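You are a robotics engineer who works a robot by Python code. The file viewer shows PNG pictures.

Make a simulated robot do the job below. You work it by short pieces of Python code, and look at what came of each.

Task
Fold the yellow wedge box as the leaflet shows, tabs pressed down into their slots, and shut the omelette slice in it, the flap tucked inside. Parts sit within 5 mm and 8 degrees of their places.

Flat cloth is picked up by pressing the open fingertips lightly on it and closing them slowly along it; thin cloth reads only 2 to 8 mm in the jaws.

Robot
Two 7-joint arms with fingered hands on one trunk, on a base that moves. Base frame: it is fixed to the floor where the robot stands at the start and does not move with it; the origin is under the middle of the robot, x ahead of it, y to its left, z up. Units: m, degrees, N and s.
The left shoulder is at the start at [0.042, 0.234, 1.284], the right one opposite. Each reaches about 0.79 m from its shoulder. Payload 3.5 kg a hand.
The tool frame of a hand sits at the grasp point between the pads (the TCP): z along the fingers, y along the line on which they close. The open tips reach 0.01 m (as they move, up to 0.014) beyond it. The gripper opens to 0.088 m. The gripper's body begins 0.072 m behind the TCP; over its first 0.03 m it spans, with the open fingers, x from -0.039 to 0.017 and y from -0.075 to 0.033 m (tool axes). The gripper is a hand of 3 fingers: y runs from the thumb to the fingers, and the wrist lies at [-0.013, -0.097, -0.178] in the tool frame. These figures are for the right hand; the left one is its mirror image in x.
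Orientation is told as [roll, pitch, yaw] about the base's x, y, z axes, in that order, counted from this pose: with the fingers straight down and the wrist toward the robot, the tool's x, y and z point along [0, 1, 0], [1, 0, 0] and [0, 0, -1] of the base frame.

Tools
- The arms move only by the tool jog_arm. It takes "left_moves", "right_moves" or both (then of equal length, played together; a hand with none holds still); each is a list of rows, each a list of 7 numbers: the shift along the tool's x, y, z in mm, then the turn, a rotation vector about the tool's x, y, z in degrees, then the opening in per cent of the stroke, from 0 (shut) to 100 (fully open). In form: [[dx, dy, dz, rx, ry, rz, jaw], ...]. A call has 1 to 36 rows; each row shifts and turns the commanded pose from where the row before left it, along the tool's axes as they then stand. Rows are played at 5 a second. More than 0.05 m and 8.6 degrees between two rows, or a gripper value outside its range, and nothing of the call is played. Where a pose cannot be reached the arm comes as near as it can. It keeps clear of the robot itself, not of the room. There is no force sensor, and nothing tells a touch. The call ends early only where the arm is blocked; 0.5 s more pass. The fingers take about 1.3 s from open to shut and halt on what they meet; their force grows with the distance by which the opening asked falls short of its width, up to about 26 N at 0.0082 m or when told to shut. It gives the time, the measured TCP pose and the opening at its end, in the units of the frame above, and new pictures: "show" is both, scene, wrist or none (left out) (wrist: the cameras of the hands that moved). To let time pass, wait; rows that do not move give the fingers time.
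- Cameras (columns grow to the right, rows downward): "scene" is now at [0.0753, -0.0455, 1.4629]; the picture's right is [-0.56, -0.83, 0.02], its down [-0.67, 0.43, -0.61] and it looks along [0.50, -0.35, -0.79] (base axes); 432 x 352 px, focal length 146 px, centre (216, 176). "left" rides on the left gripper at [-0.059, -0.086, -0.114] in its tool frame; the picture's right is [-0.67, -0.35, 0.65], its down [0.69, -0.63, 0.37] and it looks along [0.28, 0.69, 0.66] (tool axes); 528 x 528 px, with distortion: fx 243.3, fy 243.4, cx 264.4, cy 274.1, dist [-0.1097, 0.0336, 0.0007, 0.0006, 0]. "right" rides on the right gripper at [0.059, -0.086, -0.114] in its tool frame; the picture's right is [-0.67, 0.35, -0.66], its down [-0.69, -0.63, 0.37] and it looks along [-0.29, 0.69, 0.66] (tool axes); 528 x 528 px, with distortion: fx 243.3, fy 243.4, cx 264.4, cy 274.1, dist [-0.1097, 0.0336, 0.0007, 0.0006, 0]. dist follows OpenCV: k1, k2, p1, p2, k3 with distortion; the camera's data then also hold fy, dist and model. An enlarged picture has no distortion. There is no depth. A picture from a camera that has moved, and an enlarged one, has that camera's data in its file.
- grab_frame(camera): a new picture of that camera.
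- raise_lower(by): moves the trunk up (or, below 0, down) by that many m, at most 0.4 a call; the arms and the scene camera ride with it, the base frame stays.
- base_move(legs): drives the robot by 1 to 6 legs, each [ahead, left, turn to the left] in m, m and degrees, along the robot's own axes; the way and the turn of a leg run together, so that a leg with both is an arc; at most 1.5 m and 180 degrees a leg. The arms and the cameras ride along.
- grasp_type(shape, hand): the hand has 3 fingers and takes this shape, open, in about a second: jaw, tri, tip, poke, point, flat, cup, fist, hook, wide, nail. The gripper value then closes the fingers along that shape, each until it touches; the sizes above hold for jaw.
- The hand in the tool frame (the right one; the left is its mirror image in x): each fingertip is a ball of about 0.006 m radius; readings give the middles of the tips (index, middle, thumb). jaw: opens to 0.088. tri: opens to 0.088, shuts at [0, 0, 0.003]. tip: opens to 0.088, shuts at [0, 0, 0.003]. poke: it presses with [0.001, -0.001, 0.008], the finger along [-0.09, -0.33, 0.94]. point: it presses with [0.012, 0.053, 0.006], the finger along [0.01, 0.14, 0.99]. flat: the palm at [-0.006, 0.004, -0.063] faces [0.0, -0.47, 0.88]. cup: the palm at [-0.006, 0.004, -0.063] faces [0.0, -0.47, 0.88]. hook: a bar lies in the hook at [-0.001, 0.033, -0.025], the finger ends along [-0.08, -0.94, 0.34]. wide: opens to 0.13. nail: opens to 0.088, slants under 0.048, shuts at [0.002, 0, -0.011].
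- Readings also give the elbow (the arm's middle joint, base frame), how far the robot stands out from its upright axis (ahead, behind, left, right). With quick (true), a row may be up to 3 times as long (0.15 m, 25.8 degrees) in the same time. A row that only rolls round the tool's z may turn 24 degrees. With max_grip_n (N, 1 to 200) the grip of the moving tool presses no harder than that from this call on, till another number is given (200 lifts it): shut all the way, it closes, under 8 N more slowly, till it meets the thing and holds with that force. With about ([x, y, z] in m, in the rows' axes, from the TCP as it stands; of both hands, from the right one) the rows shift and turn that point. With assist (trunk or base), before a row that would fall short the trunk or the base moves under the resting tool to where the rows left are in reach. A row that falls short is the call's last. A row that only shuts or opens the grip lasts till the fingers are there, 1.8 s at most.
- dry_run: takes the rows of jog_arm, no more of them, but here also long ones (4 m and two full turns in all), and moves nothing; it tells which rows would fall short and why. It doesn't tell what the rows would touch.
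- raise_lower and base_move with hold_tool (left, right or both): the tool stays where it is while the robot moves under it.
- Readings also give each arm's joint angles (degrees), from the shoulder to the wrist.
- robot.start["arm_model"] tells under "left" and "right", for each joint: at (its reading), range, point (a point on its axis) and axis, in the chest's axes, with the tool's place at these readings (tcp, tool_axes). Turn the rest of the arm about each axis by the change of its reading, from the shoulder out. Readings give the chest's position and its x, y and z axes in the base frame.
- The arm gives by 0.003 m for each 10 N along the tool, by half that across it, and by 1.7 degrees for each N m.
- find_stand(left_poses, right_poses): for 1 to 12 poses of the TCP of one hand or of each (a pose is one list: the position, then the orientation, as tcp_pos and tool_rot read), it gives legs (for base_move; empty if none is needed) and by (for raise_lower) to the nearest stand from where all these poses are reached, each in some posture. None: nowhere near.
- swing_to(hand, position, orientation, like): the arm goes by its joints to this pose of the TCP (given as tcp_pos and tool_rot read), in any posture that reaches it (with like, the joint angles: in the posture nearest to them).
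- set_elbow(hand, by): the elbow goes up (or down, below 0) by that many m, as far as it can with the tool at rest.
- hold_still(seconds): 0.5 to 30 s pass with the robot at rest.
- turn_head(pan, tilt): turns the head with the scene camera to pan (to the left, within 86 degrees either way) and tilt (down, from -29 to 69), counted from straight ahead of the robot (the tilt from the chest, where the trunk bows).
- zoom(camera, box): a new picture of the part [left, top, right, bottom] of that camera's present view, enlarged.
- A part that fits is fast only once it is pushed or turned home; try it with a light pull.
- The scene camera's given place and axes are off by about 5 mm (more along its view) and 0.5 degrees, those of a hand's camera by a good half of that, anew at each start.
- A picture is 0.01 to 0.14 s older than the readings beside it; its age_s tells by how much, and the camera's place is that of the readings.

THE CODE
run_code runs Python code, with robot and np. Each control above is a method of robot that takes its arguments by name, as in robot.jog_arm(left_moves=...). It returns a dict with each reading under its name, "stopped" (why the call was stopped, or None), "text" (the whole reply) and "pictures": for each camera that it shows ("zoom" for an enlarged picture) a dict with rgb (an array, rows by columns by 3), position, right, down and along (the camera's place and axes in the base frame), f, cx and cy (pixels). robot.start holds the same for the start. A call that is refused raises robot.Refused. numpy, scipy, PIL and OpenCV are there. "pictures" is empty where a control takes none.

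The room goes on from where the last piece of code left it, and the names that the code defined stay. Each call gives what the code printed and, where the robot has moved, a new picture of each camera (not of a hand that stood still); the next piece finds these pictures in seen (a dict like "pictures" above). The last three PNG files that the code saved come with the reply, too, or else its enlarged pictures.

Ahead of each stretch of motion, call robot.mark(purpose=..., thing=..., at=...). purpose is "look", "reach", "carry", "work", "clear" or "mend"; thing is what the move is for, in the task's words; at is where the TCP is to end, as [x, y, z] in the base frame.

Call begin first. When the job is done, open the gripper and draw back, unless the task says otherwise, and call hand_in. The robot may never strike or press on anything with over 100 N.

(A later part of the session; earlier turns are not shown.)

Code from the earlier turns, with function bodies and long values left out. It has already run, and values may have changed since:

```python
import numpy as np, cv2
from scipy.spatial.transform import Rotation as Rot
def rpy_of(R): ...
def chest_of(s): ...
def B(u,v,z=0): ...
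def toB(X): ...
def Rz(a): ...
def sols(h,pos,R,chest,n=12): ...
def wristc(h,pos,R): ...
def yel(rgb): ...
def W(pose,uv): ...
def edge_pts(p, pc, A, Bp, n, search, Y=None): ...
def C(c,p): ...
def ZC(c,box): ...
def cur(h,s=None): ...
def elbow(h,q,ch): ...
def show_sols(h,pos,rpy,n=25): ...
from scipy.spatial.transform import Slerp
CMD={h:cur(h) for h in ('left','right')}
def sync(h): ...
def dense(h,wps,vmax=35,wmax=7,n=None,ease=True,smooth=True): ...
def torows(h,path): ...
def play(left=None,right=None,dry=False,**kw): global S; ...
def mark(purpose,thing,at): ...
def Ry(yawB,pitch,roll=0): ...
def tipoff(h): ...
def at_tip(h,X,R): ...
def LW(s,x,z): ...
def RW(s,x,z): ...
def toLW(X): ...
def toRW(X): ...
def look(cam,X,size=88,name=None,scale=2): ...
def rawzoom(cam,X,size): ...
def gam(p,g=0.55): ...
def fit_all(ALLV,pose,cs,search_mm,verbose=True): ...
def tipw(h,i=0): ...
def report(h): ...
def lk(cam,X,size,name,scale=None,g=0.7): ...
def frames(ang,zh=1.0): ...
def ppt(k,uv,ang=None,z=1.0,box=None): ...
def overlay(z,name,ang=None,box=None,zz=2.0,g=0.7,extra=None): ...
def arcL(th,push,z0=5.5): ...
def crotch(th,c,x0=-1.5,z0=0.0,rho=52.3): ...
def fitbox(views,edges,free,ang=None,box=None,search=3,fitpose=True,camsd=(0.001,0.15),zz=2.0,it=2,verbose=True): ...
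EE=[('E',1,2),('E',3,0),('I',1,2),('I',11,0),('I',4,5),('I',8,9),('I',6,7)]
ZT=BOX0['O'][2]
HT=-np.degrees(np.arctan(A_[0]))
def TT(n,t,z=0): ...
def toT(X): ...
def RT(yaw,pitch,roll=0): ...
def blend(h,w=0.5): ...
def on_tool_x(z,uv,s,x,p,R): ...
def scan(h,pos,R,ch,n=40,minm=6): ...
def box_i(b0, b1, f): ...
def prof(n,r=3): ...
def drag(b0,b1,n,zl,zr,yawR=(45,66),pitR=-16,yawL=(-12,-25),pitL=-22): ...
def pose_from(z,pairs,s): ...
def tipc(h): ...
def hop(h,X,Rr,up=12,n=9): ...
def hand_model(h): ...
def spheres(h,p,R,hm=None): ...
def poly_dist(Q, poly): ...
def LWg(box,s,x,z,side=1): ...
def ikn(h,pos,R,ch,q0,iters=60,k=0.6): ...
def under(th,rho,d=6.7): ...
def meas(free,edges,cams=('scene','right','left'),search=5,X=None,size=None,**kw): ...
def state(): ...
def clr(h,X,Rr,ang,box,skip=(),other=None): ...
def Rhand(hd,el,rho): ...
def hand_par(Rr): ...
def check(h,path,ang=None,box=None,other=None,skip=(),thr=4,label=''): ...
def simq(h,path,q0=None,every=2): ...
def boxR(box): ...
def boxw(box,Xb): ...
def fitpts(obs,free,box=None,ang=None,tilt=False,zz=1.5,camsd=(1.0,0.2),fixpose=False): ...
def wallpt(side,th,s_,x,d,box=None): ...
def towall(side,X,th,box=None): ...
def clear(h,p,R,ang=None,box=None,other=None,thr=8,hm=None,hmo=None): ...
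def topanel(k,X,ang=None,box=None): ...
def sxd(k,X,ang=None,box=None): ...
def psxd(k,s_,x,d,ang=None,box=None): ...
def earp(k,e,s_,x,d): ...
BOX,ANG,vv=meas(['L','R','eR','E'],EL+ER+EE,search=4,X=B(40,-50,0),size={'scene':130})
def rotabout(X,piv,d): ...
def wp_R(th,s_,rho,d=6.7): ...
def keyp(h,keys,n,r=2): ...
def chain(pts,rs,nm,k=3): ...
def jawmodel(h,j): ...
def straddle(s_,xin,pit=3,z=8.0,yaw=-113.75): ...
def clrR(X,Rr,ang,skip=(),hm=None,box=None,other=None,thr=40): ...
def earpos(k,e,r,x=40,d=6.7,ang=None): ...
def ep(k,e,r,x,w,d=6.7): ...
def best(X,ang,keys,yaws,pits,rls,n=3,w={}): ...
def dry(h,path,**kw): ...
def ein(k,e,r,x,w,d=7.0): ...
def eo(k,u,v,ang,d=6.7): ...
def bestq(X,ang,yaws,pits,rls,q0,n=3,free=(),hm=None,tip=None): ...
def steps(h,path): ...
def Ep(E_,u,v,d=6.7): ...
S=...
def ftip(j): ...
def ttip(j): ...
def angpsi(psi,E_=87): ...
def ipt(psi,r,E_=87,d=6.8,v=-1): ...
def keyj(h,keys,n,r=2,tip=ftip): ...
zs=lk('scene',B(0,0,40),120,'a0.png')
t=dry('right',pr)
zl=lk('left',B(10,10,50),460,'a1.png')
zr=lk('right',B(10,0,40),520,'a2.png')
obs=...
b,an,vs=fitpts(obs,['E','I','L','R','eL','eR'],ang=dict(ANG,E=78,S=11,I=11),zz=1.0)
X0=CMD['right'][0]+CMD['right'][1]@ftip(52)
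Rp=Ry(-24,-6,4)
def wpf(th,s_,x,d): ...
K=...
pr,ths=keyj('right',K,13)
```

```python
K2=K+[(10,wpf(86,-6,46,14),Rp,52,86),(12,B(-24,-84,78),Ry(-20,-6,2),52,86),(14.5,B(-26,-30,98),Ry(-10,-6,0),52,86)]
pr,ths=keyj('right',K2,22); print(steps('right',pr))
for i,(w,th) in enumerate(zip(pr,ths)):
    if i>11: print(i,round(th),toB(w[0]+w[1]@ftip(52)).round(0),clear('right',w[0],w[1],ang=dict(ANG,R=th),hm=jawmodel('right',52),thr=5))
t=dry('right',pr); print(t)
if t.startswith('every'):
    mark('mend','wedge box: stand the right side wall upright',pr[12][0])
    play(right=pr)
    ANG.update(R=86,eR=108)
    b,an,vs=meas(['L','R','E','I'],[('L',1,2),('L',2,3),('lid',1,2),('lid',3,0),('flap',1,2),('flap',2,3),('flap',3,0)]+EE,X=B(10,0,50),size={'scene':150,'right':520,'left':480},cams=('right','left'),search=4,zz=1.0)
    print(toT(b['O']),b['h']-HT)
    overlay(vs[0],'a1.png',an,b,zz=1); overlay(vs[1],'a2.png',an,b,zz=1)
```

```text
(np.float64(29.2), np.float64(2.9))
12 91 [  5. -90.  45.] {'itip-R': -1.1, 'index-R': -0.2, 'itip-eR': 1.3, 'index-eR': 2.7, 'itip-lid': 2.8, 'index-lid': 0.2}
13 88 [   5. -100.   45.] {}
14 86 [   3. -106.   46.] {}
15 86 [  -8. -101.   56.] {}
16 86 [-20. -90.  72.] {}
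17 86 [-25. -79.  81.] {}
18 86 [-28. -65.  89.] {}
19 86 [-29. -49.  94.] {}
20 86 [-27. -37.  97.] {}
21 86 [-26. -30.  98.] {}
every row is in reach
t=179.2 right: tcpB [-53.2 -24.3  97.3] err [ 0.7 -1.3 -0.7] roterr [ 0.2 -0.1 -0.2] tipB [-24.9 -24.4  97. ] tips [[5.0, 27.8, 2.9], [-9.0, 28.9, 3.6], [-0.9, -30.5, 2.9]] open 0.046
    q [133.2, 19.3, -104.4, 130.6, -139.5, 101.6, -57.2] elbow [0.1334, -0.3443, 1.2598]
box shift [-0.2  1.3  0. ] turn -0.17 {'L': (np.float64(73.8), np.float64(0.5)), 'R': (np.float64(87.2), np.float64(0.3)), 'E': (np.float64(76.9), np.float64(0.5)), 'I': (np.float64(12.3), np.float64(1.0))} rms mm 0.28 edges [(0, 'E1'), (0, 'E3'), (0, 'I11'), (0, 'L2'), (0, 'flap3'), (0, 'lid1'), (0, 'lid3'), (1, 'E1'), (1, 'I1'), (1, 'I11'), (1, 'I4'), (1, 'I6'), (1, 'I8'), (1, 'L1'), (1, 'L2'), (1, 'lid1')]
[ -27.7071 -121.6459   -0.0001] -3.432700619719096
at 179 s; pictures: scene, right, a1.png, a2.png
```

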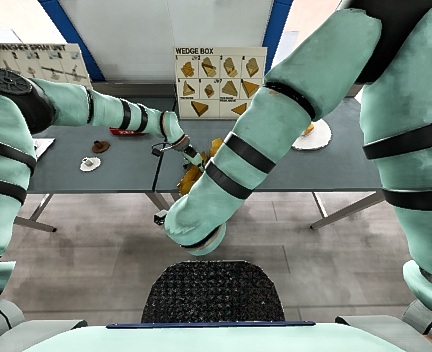

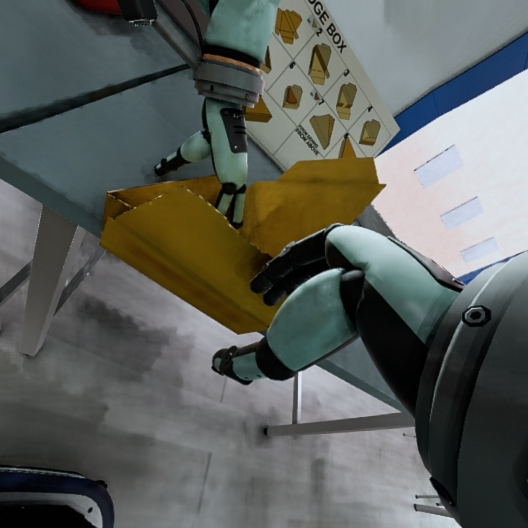

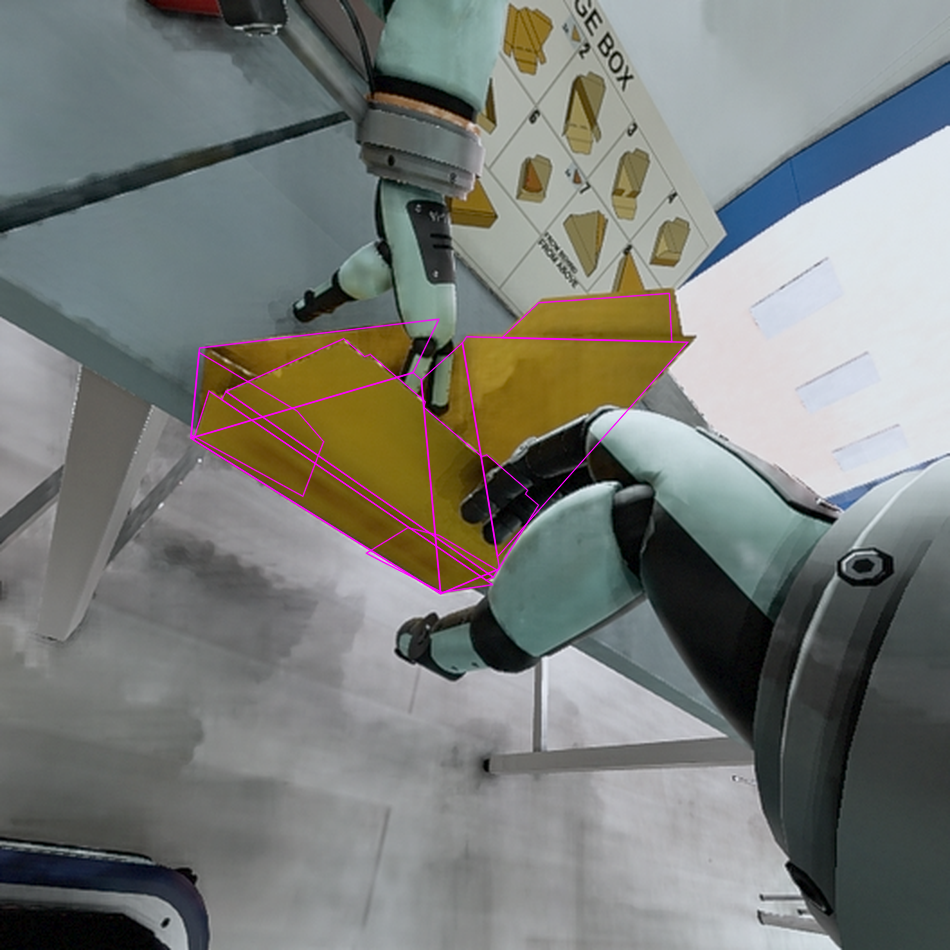

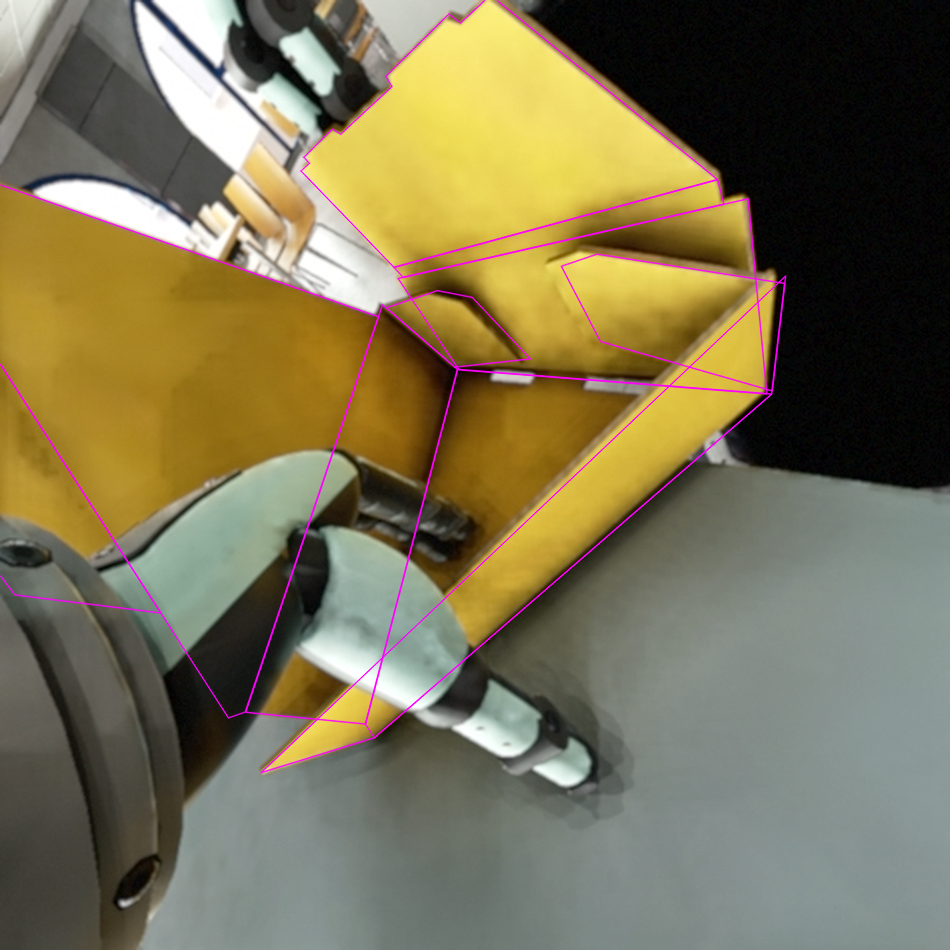

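```python
BOX.update(O=(BOX['O']+b['O'])/2,h=(BOX['h']+b['h'])/2); ANG.update(an)
Rg=Ry(-113.75,-15,0); pg=wallpt(1,74,106,33,0)
p0,R0c=CMD['left']
pl=dense('left',[(p0+[0,0,0.008],R0c,100,5),(pg,Rg,60,12)],n=5,ease=False)
pl=[(w[0],w[1],j) for w,j in zip(pl,(100,100,88,74,60))]+[(pg,Rg,45),(pg,Rg,30),(pg,Rg,0)]
for w in pl[:7]: print(toB(w[0]).round(0),w[2],clear('left',w[0],w[1],hm=jawmodel('left',w[2]),thr=5))
print(steps('left',pl)); t=dry('left',pl); print(t)
if t.startswith('every'):
    mark('reach','wedge box: pinch its left side wall',pg)
    play(left=pl)
    zl=lk('left',B(10,10,50),500,'a1.png'); overlay(zl,'a1.png',zz=1)
    zr=lk('right',B(60,30,40),400,'a2.png'); overlay(zr,'a2.png',zz=1)
```

```text
[103.  44.  12.] 100 {'itip-floor': -1.0, 'index-floor': 3.7, 'mtip-floor': -2.1, 'middle-floor': 2.7, 'itip-table': 1.0, 'mtip-table': -0.1, 'middle-table': 4.7}
[103.  44.  16.] 100 {'itip-floor': 3.9, 'mtip-floor': 2.8, 'mtip-table': 4.8}
[102.  44.  21.] 88 {}
[102.  45.  27.] 74 {}
[101.  47.  33.] 60 {}
[101.  47.  33.] 45 {}
[101.  47.  33.] 30 {}
(np.float64(6.4), np.float64(5.9))
every row is in reach
t=184.2 left: tcpB [97.7 46.4 32.6] err [-3.  -0.4 -0.1] roterr [-0.3 -0.2 -0.1] tipB [93.  48.  29.1] tips [[-4.8, 1.4, 3.2], [10.4, 4.1, 2.8], [1.1, -4.4, 1.3]] open 0.0001
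    q [101.3, 46.1, -112.1, 75.0, -27.4, 69.5, 50.3] elbow [0.2615, 0.1297, 1.1337]
at 184 s; pictures: scene, left, a1.png, a2.png
```

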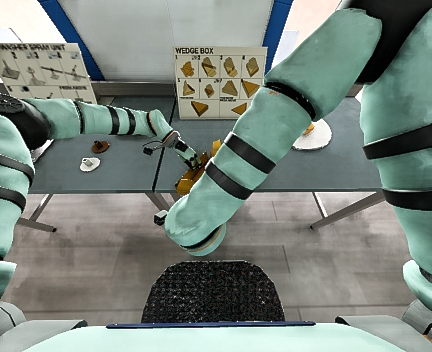

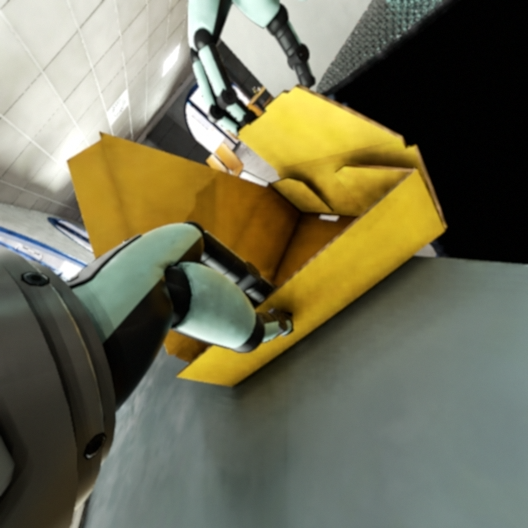

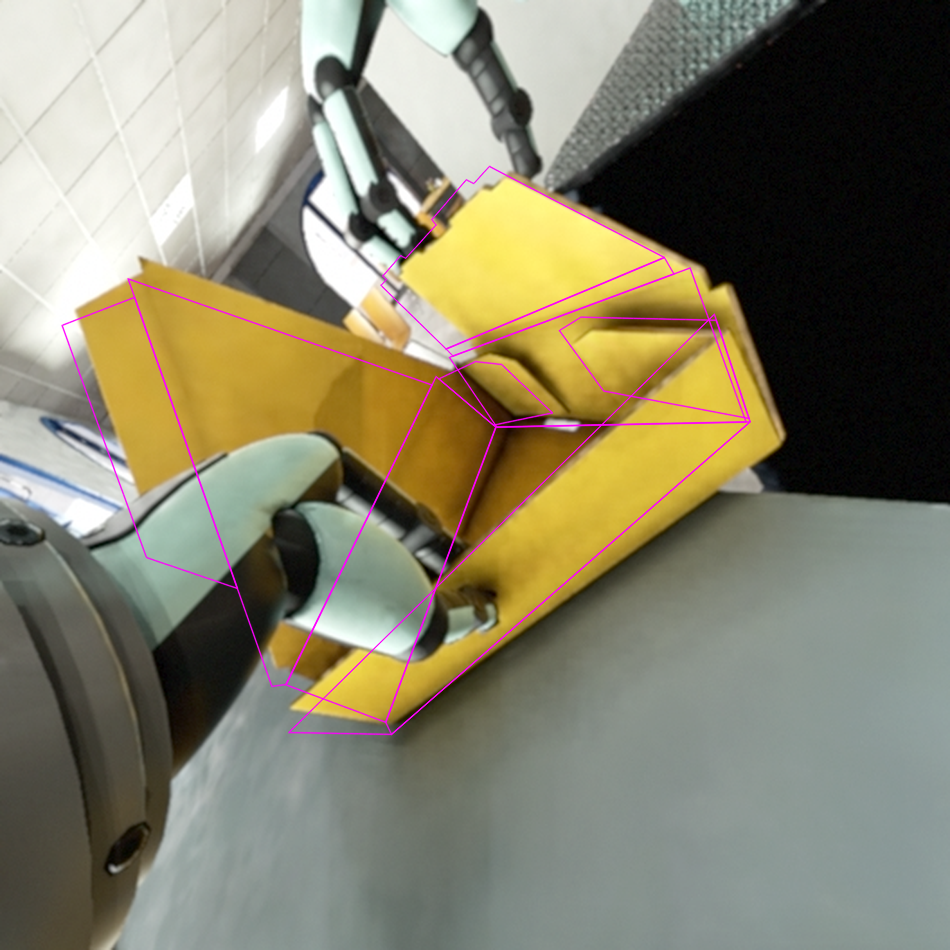

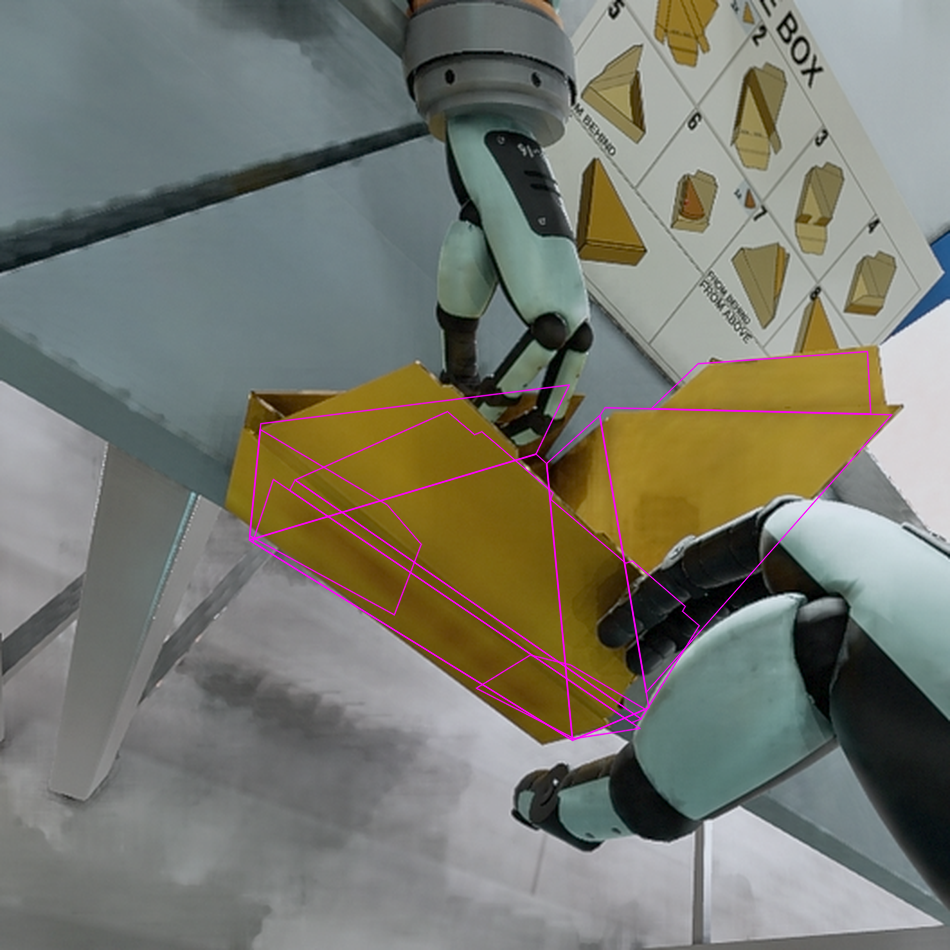

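```python
obs=[(zl,(509,174),'I',(-110.8,53)),(zl,(402,275),'I',(-110.8,-53)),(zl,(730,284),'E',(-54.4,79.7)),(zl,(785,438),'floor',(0,81.2)),(zl,(291,708),'L',(195,52.4)),(zl,(393,724),'L',(174,4.6)),(zl,(140,258),'lid',(138.7,-226.1)),(zl,(76,311),'flap',(170.6,-215.5)),(zl,(513,417),'floor',(0,-81.2)),
     (zr,(418,363),'I',(-110.8,53)),(zr,(250,392),'L',(21,129)),(zr,(228,511),'floor',(0,81.2)),(zr,(543,744),'floor',(0,-81.2)),(zr,(903,406),'lid',(138.7,-226.1)),(zr,(877,347),'flap',(170.6,-215.5)),(zr,(706,360),'flap',(201.5,-127.2)),(zr,(584,396),'L',(195,52.4))]
b,an,vs=fitpts(obs,['E','I','L','R'],zz=1.0,tilt=True)
overlay(vs[0],'a1.png',an,b,zz=1); overlay(vs[1],'a2.png',an,b,zz=1)
print(towall(1,cur('left')[0],an['L'],b), rpy_of(cur('left')[1])[2]-b['h'])
```

```text
T [ -29.1 -110.1   -0.2] hd -9.0 tilt [-0.7 -0.4] {'E': (np.float64(78.2), np.float64(1.6)), 'I': (np.float64(14.9), np.float64(2.8)), 'L': (np.float64(80.1), np.float64(1.1)), 'R': (np.float64(86.5), np.float64(0.5))} res [0.5 2.8 1.  1.7 0.2 0.5 0.7 0.7 1.4 0.2 1.7 0.8 3.8 2.2 0.7 3.2 1.4]
[103.2378  31.8113   1.1288] -108.29795169846489
at 184 s; pictures: a1.png, a2.png
```

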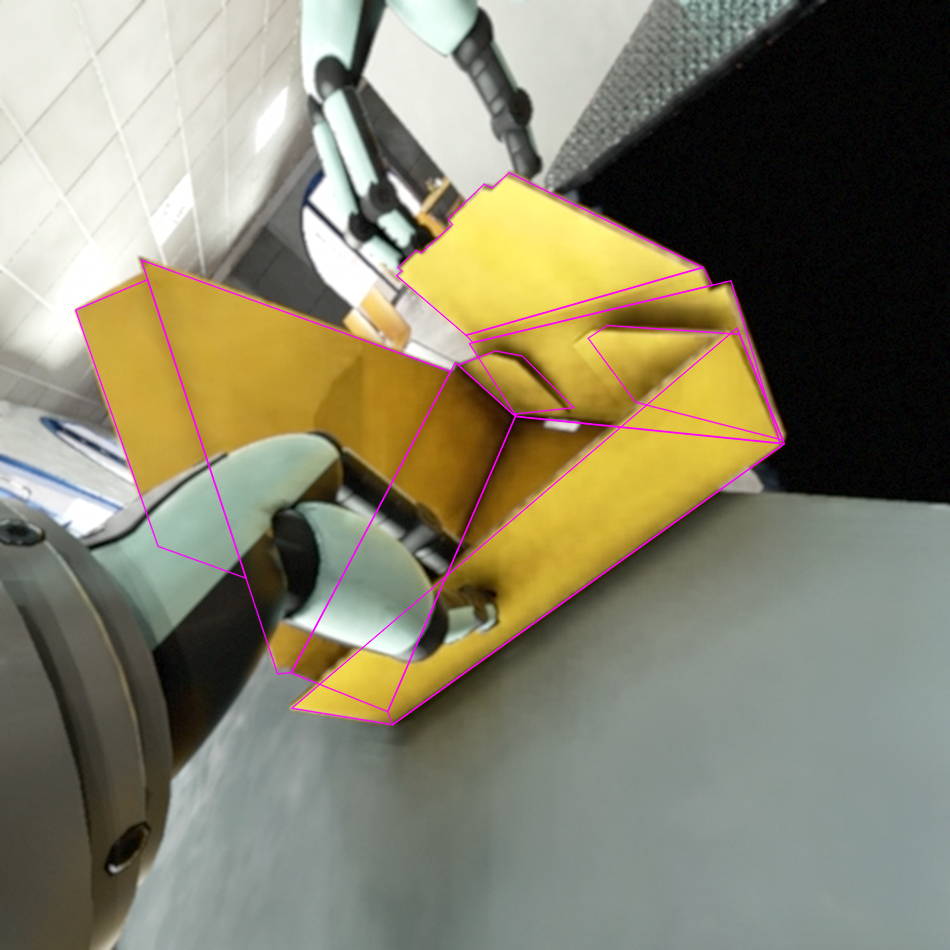

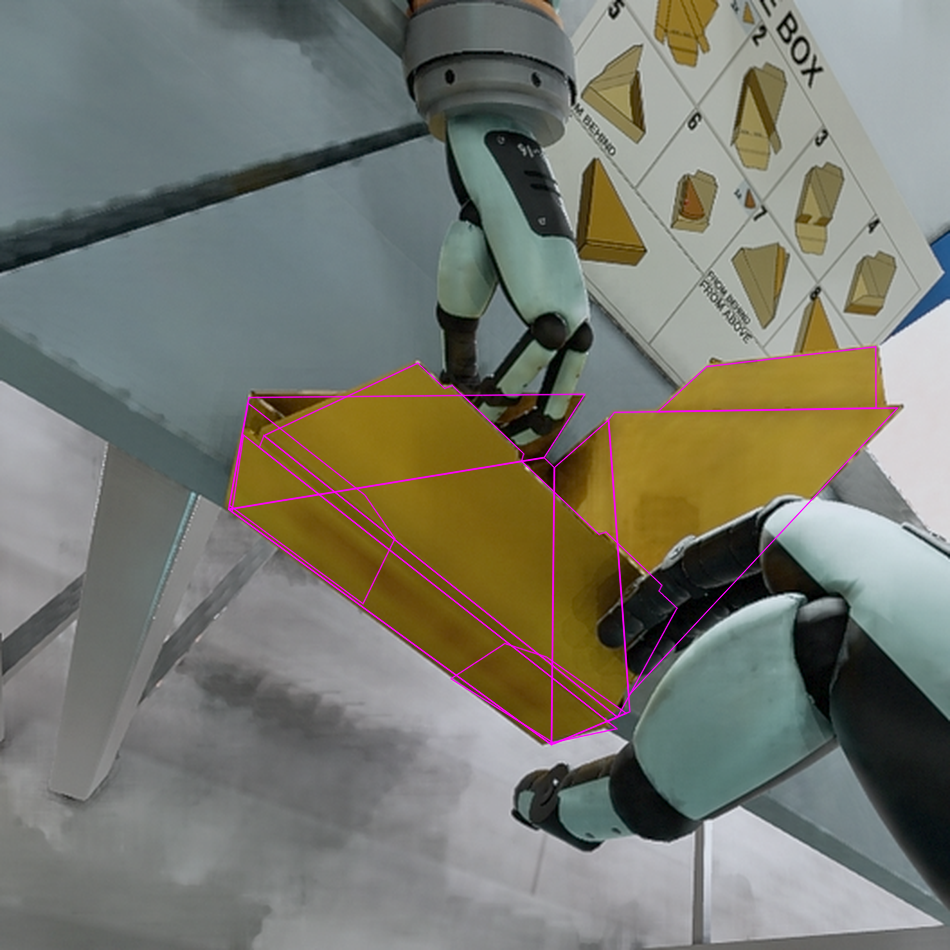

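```python
BOX.update(O=np.r_[b['O'][:2],ZT],h=b['h']); ANG.update(an)
gb=dict(O=TT(20,-124,0),h=HT-7)
def boxmove(b0,b1,x):
    return dict(O=b0['O']+(b1['O']-b0['O'])*x,h=b0['h']+(b1['h']-b0['h'])*x)
def carry(pose,b0,b1):
    Rd=Rz(b1['h']-b0['h']); return b1['O']+Rd@(pose[0]-b0['O']),Rd@pose[1]
ax=LW(100,0,1)-LW(0,0,1); ax/=np.linalg.norm(ax); c0=LW(100,0,1)
def rollL(pose,a):
    Rd=Rot.from_rotvec(ax*np.radians(a)).as_matrix(); return c0+Rd@(pose[0]-c0),Rd@pose[1]
print(toB(rollL(CMD['left'],12)[0]),toB(CMD['left'][0]))
n=10; f=prof(n,2); pl=[]
for x in f:
    p_,R_=carry(rollL(CMD['left'],12*min(1,x*1.5)),BOX,boxmove(BOX,gb,x)); pl.append((p_+[0,0,-0.0006*min(1,3*x)],R_,0))
Bold=dict(BOX); BOX.update(gb)
Xs=eo('I',-60.2-42,10,dict(ANG),17); Rs=Ry(0,-8,0); print(toB(Xs))
BOX.update(Bold)
X0=CMD['right'][0]+CMD['right'][1]@ftip(52)
Xs0=carry((Xs,Rs),gb,BOX)
pr=[]
for x in f:
    Xl=X0+(Xs0[0]-X0)*x; Rl=Slerp([0,1],Rot.from_matrix([CMD['right'][1],Xs0[1]]))(x).as_matrix()
    pr.append(carry((Xl-Rl@ftip(52),Rl),BOX,boxmove(BOX,gb,x**1.3))+(52,))
for i,x in enumerate(f): 
    c=clear('right',*pr[i][:2],box=boxmove(BOX,gb,x),hm=jawmodel('right',52),thr=6)
    if c: print(i,c)
print(steps('left',pl),steps('right',pr)); play(left=pl,right=pr,dry=True)
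```

```text
[96.1903 38.5363 33.3834] [98.9046 44.7052 32.7402]
[-17.4332  10.     104.9302]
(np.float64(6.2), np.float64(2.3)) (np.float64(9.5), np.float64(0.9))
every row is in reach
left fingertips at the last pose, as now bent (base frame): [[0.37, -0.177, 0.831], [0.381, -0.187, 0.832], [0.379, -0.175, 0.832]]
right fingertips at the last pose, as now bent (base frame): [[0.263, -0.163, 0.905], [0.259, -0.177, 0.905], [0.207, -0.149, 0.897]]
at 184 s; pictures: scene
```

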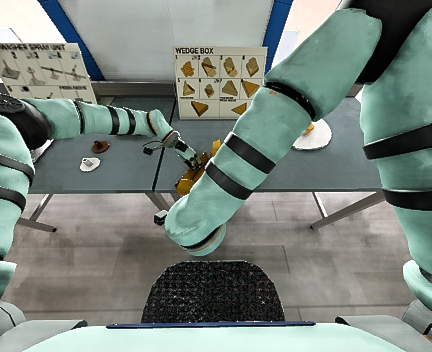

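```python
mark('carry','wedge box: stand the left side wall upright and slide the box onto the table',pl[-1][0])
play(left=pl,right=pr)
BOX.update(gb); ANG.update(L=91,eL=108)
b,an,vs=meas(['L','R','E','I'],[('L',1,2),('L',2,3),('lid',1,2),('lid',3,0),('flap',1,2),('flap',2,3),('flap',3,0),('floor',0,1),('floor',3,0)]+EE,X=B(30,10,50),size={'scene':150,'right':520,'left':520},cams=('right','left'),search=5,zz=1.0)
print(toT(b['O']),b['h']-HT)
overlay(vs[0],'a1.png',an,b,zz=1); overlay(vs[1],'a2.png',an,b,zz=1)
```

```text
t=187.2 left: tcpB [140.9  34.1  33. ] err [-4.6 -1.7  0.2] roterr [-0.2  0.3 -0.3] tipB [136.3  35.8  29.4] tips [[-4.8, 1.4, 3.2], [11.5, 3.6, 2.2], [1.0, -5.5, 2.0]] open 0.0001
    q [106.4, 37.6, -116.0, 65.6, -31.7, 67.6, 58.3] elbow [0.2643, 0.0801, 1.1446]
t=187.2 right: tcpB [  4.5   3.9 105.1] err [ 0.4 -0.4  1.2] roterr [ 0.1  0.1 -0.4] tipB [ 32.2   9.6 105.8] tips [[5.0, 27.8, 2.9], [-9.0, 28.9, 3.6], [-0.9, -30.5, 2.9]] open 0.046
    q [133.1, 19.5, -106.8, 119.8, -140.8, 93.4, -67.3] elbow [0.1319, -0.3439, 1.2574]
box shift [-1.  -0.4  0. ] turn 0.83 {'L': (np.float64(91.2), np.float64(0.3)), 'R': (np.float64(85.6), np.float64(0.3)), 'E': (np.float64(76.8), np.float64(0.3)), 'I': (np.float64(16.9), np.float64(0.6))} rms mm 0.38 edges [(0, 'E1'), (0, 'I1'), (0, 'L2'), (0, 'flap1'), (0, 'flap2'), (0, 'flap3'), (1, 'E1'), (1, 'E3'), (1, 'I1'), (1, 'I11'), (1, 'I4'), (1, 'I6'), (1, 'I8'), (1, 'L1'), (1, 'L2'), (1, 'flap2'), (1, 'floor0'), (1, 'floor3'), (1, 'lid1'), (1, 'lid3')]
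[  18.9456 -124.2323    0.    ] -6.166222465903292
at 187 s; pictures: scene, right, left, a1.png, a2.png
```

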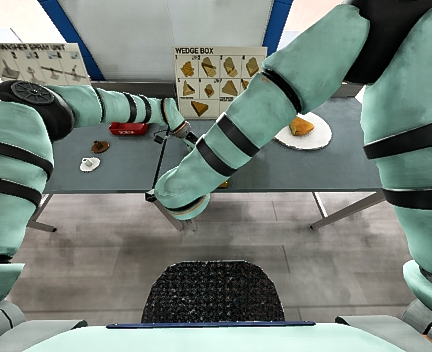

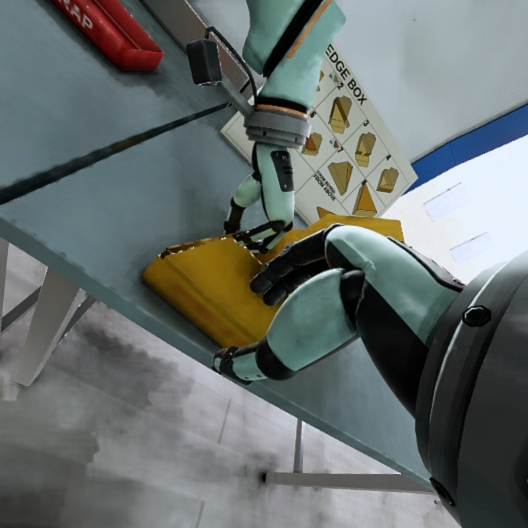

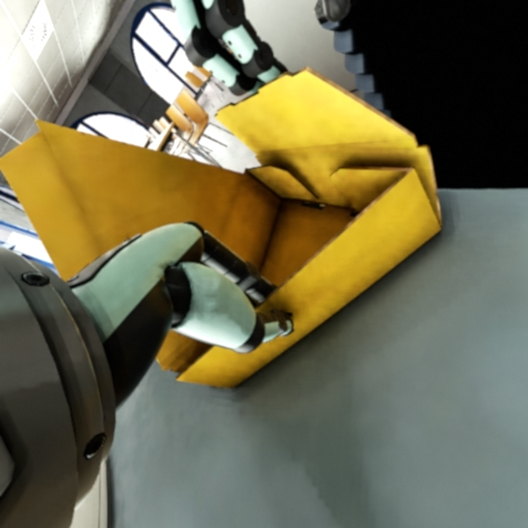

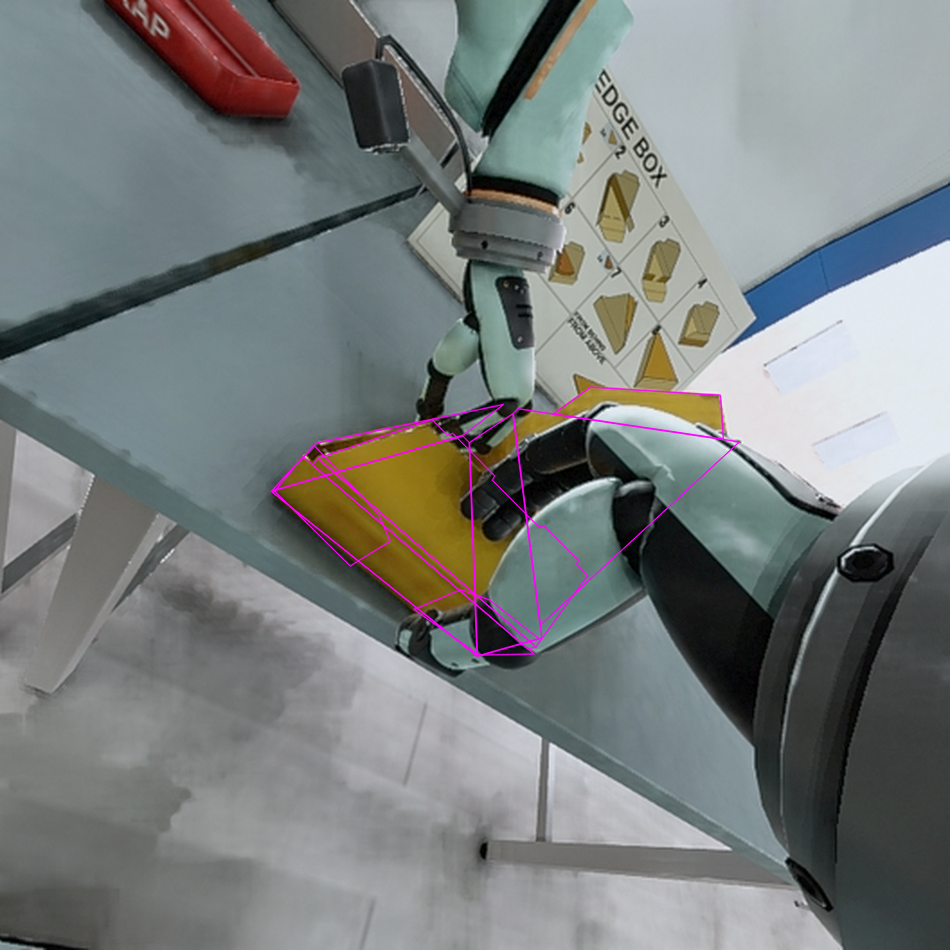

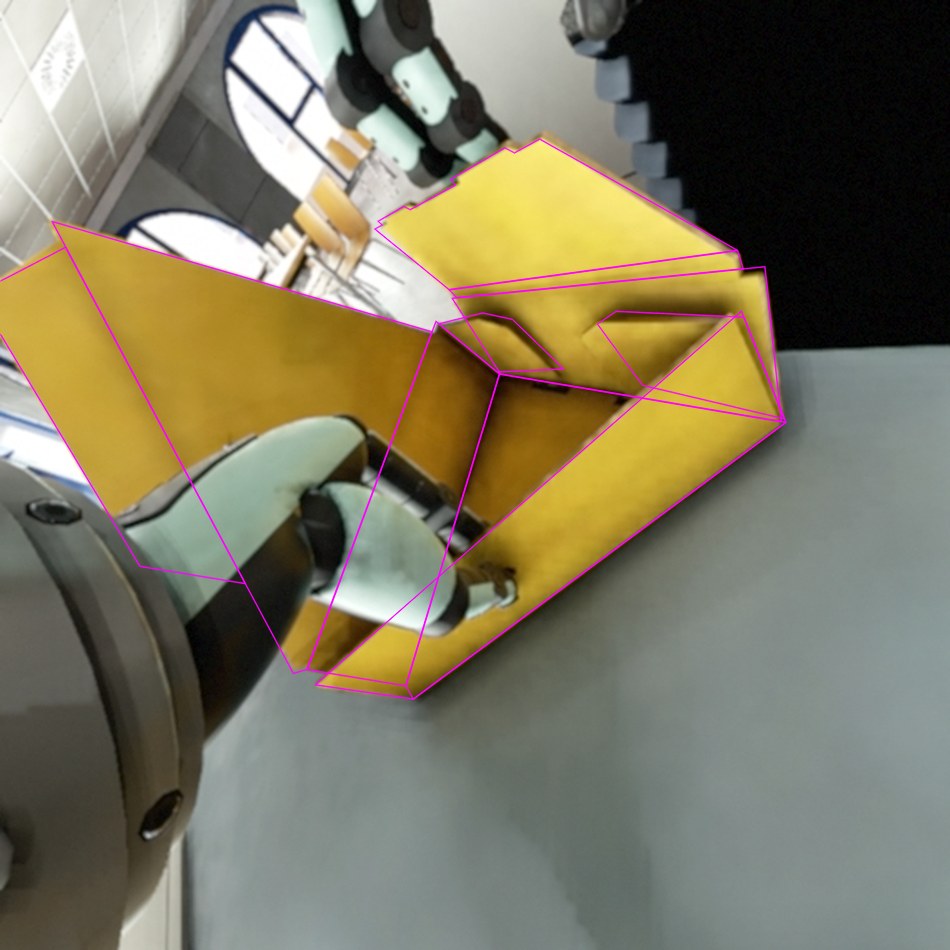

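```python
BOX.update(b); ANG.update(an)
X0=CMD['right'][0]+CMD['right'][1]@ftip(52)
def ip(psi,r,d=6.8,v=8,E_=90): return ipt(psi,r,E_,d,v)
K=[(0,X0,CMD['right'][1],52,75),(1.6,ipt(66,42,86,9.5,9),Ry(0,-8,0),52,66),(3.2,ip(50,42,8),Ry(0,-9,0),52,50),(5,ip(30,42,7),Ry(0,-10,0),52,30),(7,ip(6,42),Ry(0,-11,0),52,6)]
pr,ps=keyj('right',K,10); print(steps('right',pr))
for i,(w,p_) in enumerate(zip(pr,ps)):
    c=clear('right',w[0],w[1],ang=angpsi(p_,90),hm=jawmodel('right',52),other=cur('left'),hmo=jawmodel('left',0),thr=4)
    print(i,round(p_),toB(w[0]+w[1]@ftip(52)).round(0),toB(w[0]+w[1]@ttip(52)).round(0),c)
t=dry('right',pr); print(t)
if t.startswith('every'):
    mark('work','wedge box: roll the inner wall over the ears',pr[-1][0])
    play(right=pr)
    ANG.update(angpsi(6,90)); ANG.update(eL=114,eR=114)
    zl=lk('left',B(10,10,40),400,'a1.png'); overlay(zl,'a1.png',zz=1)
    zr=lk('right',B(10,20,40),460,'a2.png'); overlay(zr,'a2.png',zz=1)
```

```text
(np.float64(11.2), np.float64(0.5))
0 73 [-12.  10. 105.] [-69.  13.  98.] {}
1 70 [ -4.  10. 104.] [-61.  12.  97.] {}
2 64 [  7.   9. 103.] [-50.  11.  96.] {}
3 56 [ 17.   8. 100.] [-40.  10.  93.] {'itip-I': 2.8, 'index-I': 4.0, 'mtip-I': 2.1, 'middle-I': 3.1}
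4 47 [25.  8. 97.] [-32.  10.  89.] {'itip-I': 1.4, 'index-I': 3.3, 'mtip-I': 0.7, 'middle-I': 2.5}
5 37 [32.  8. 92.] [-25.  10.  83.] {'itip-I': 0.8, 'index-I': 3.6, 'mtip-I': 0.1, 'middle-I': 2.8, 'index-other index': 26.8}
6 27 [37.  8. 86.] [-20.  10.  77.] {'itip-I': 0.7, 'mtip-I': 0.0, 'middle-I': 3.5, 'index-other index': 20.5}
7 16 [42.  8. 79.] [-16.  10.  69.] {'itip-I': 0.7, 'mtip-I': 0.1, 'index-other index': 15.6}
8 9 [44.  8. 74.] [-13.  10.  64.] {'itip-I': 0.5, 'mtip-I': -0.0, 'index-other index': 13.8}
9 6 [45.  8. 71.] [-12.  10.  61.] {'itip-I': 0.3, 'mtip-I': -0.2, 'index-other index': 12.6}
every row is in reach
t=189.7 right: tcpB [16.4  9.2 68.6] err [ 0.1 -0.8  0.3] roterr [ 0.3 -0.3 -0. ] tipB [47.1 13.6 70.2] tips [[4.6, 30.5, 4.1], [-9.0, 28.9, 3.6], [-0.9, -30.5, 2.9]] open 0.0484
    q [127.5, 19.6, -113.5, 112.6, -148.8, 88.2, -67.9] elbow [0.1477, -0.3627, 1.2268]
at 190 s; pictures: scene, right, a1.png, a2.png
```

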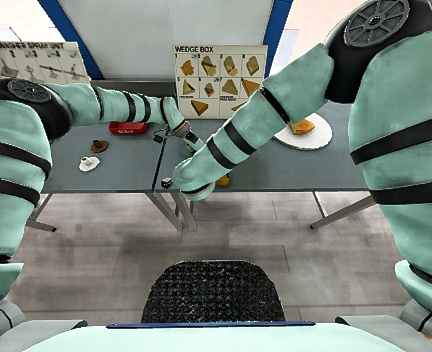

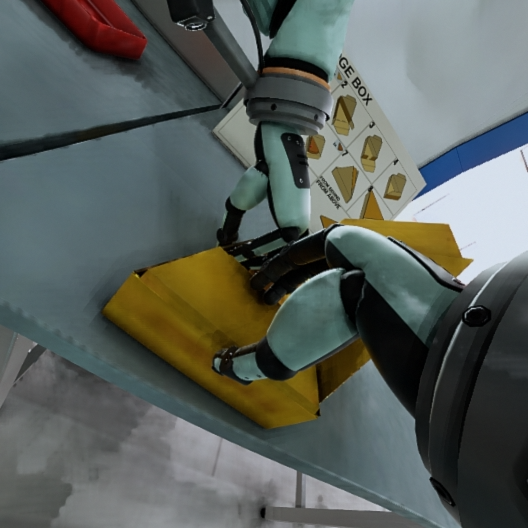

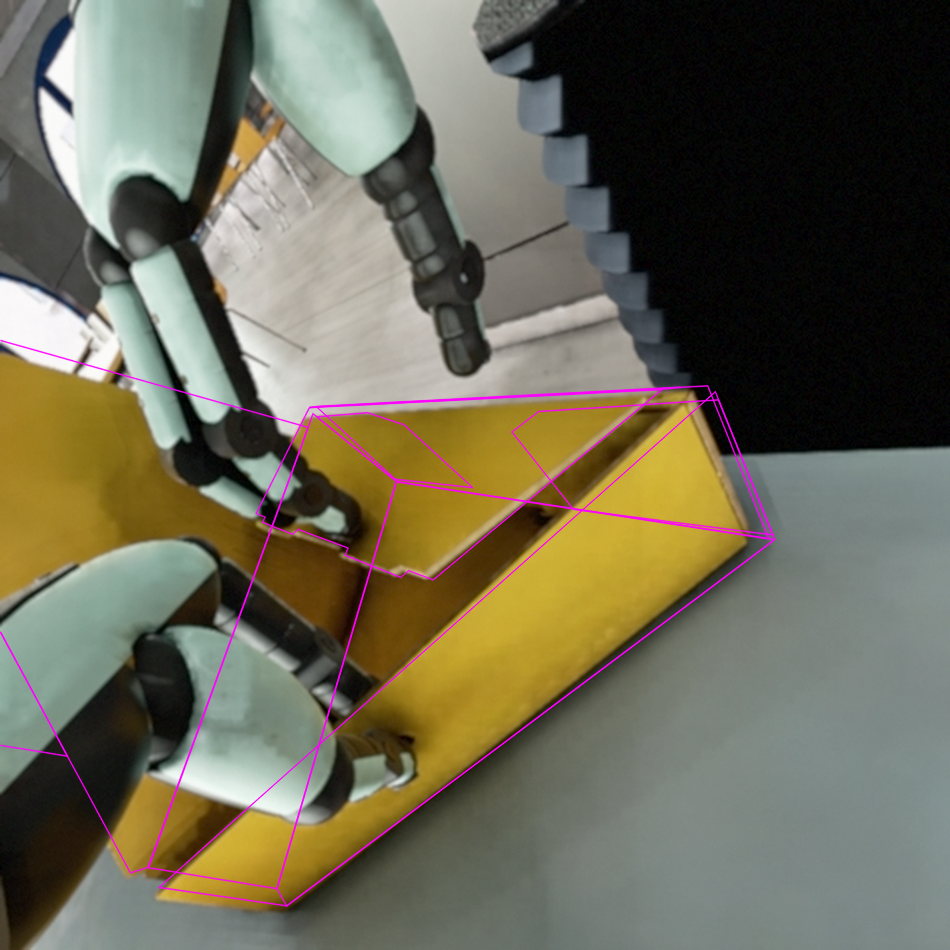

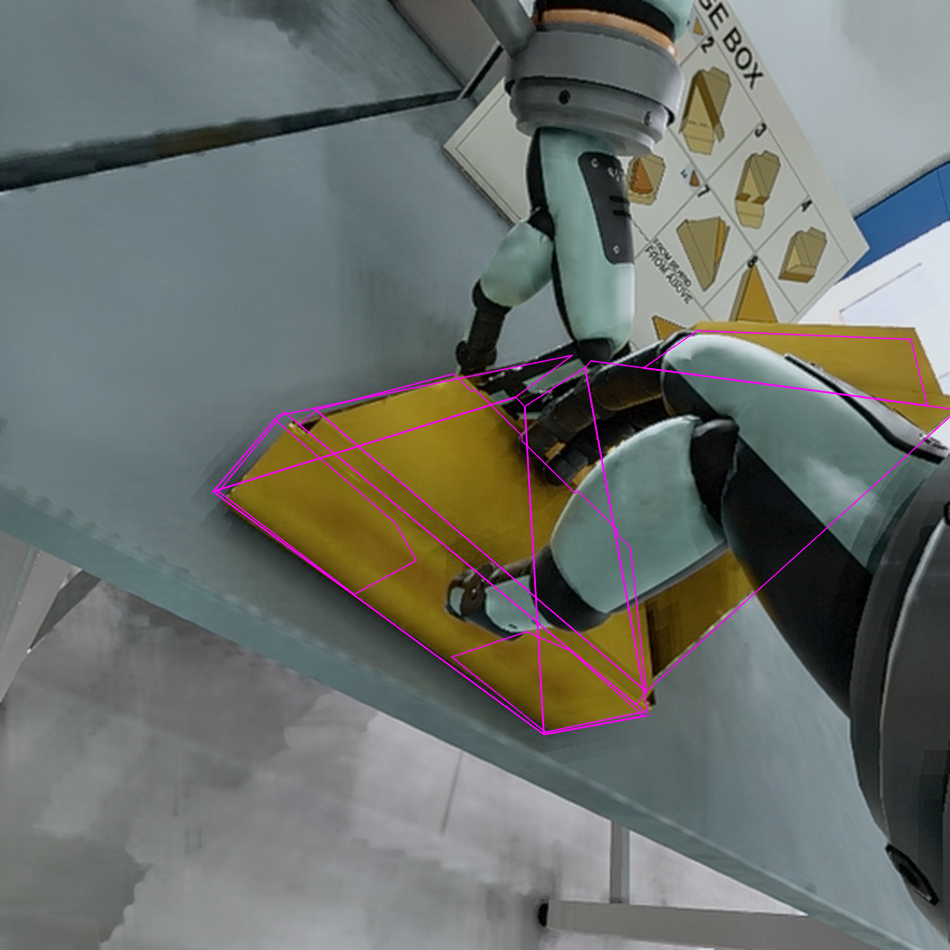

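```python
obs=[(zl,(428,576),'I',(-110.8,53)),(zl,(262,516),'I',(-110.8,-53)),(zl,(694,392),'E',(-54.4,79.7)),(zl,(747,541),'floor',(0,81.2)),(zl,(158,897),'L',(195,52.4)),(zl,(280,912),'L',(174,4.6)),(zl,(345,548),'I',(-110.8,16)),
     (zr,(458,377),'I',(-110.8,53)),(zr,(291,425),'E',(-54.4,79.7)),(zr,(226,495),'floor',(0,81.2)),(zr,(547,733),'floor',(0,-81.2)),(zr,(913,328),'flap',(170.6,-215.5)),(zr,(697,323),'flap',(201.5,-127.2)),(zr,(650,708),'E',(-54.4,-79.7))]
b,an,vs=fitpts(obs,['E','I','L','R'],zz=1.0,tilt=False)
overlay(vs[0],'a1.png',an,b,zz=1); overlay(vs[1],'a2.png',an,b,zz=1)
p,R=cur('right'); print([topanel('I',p+R@np.array(t),an,b).round(1) for t in S['right_fingertips']])
```

```text
T [  20.5 -127.7   -0. ] hd -5.4 tilt [0 0] {'E': (np.float64(87.9), np.float64(1.0)), 'I': (np.float64(44.7), np.float64(1.5)), 'L': (np.float64(89.2), np.float64(1.8)), 'R': (np.float64(87.6), np.float64(0.7))} res [0.4 3.1 1.2 2.4 0.8 1.5 0.1 0.5 1.2 0.7 2.4 1.  0.8 1.8]
[array([-104.7,   16.4,   -6.6]), array([-102.9,    2.8,   -6.8]), array([-43.8,  11.8,  -1.6])]
at 190 s; pictures: a1.png, a2.png
```

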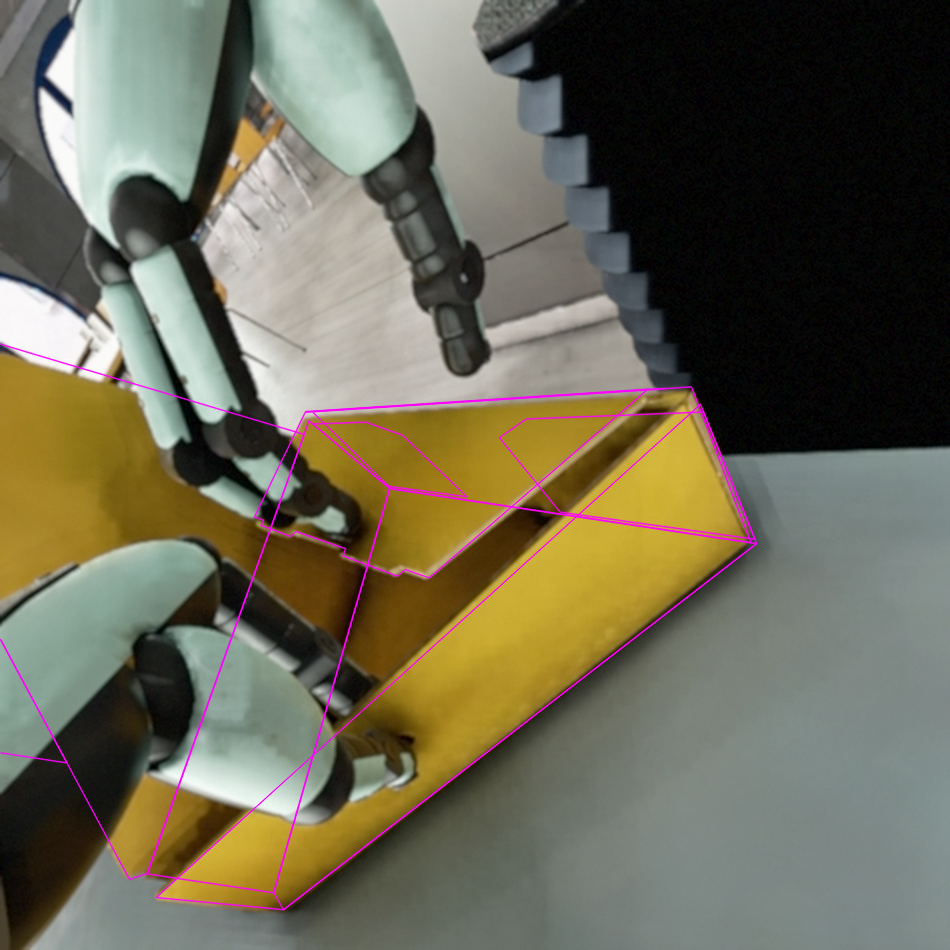

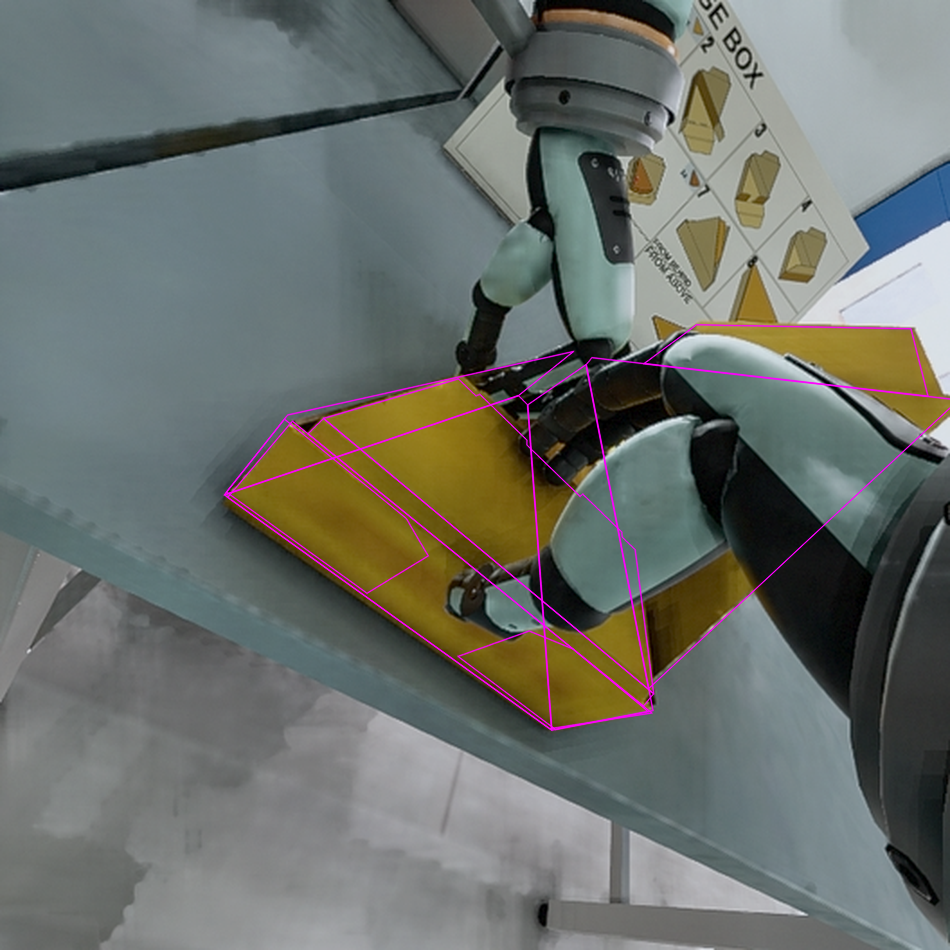

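```python
BOX.update(b); ANG.update(an)
X0=CMD['right'][0]+CMD['right'][1]@ftip(52)
rows=[(-2,42,-11,52),(-13,41.5,-11,52),(-24,40.5,-10,47),(-35,39.5,-9,42),(-46,38.5,-7.5,37),(-56,37.5,-6,31),(-66,36.5,-4,25),(-74,36,-2.5,20),(-80,36,-1.5,15)]
pr=[]
for k_,(psi,r_,pit,j) in enumerate(rows):
    Rr=Ry(0,pit,0); X=ip(psi,r_,6.8,8-k_*0.6,89); pr.append((X-Rr@ftip(j),Rr,float(j)))
    c=clear('right',pr[-1][0],Rr,ang=angpsi(psi,89),hm=jawmodel('right',j),other=cur('left'),hmo=jawmodel('left',0),thr=3)
    print(psi,j,toB(X).round(0),toB(pr[-1][0]+Rr@ttip(j)).round(1),c)
print(steps('right',pr)); t=dry('right',pr); print(t)
if t.startswith('every'):
    mark('work','wedge box: fold the inner wall down over the ears',pr[-1][0])
    play(right=pr+[pr[-1]])
    ANG.update(angpsi(-80,89))
    zl=lk('left',B(10,10,30),300,'a1.png'); overlay(zl,'a1.png',zz=1)
    zr=lk('right',B(10,20,30),460,'a2.png'); overlay(zr,'a2.png',zz=1)
```

```text
-2 52 [45.  8. 65.] [-11.7  10.   54.7] {'itip-I': 0.2, 'mtip-I': -0.1, 'index-other index': 11.1}
-13 52 [46.  7. 56.] [-11.6   9.4  46.3] {'itip-I': 0.2, 'mtip-I': -0.1, 'index-other index': 11.0}
-24 47 [44.  7. 48.] [-9.4  8.8 39.9] {'ttip-E': 1.7, 'itip-I': 0.1, 'mtip-I': -0.1, 'index-other index': 12.6}
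-35 42 [40.  6. 41.] [-8.4  8.2 34.1] {'ttip-E': 0.8, 'itip-I': -0.0, 'mtip-I': -0.1, 'index-other index': 14.8}
-46 37 [36.  6. 35.] [-8.7  7.6 29.5] {'ttip-E': 1.2, 'itip-I': -0.1, 'mtip-I': -0.1, 'index-other index': 17.2}
-56 31 [31.  5. 30.] [-8.5  7.  26.3] {'ttip-E': 1.0, 'itip-I': -0.2, 'mtip-I': -0.1, 'index-other index': 19.7}
-66 25 [26.  4. 26.] [-8.8  6.4 24.2] {'ttip-E': 1.4, 'itip-I': -0.2, 'mtip-I': -0.1, 'index-other index': 22.5}
-74 20 [21.  4. 24.] [-9.   5.8 22.6] {'ttip-E': 1.7, 'itip-I': -0.3, 'mtip-I': -0.1, 'index-other index': 25.2}
-80 15 [18.  3. 22.] [-8.2  5.2 21.3] {'ttip-E': 0.8, 'itip-I': -0.3, 'index-I': 2.9, 'mtip-I': -0.1, 'index-other index': 27.3}
(np.float64(8.5), np.float64(2.0))
every row is in reach
t=192.0 right: tcpB [ 6.8  7.1 32. ] err [1.7 1.9 7.7] roterr [ 0.5 -0.7  0.1] tipB [18.8 11.5 31.4] tips [[4.4, 12.1, 0.8], [-10.2, 14.9, 1.1], [0.0, -8.8, -1.6]] open 0.0211
    q [122.9, 23.0, -112.0, 111.7, -144.2, 81.7, -71.4] elbow [0.1604, -0.3854, 1.1975]
at 192 s; pictures: scene, right, a1.png, a2.png
```

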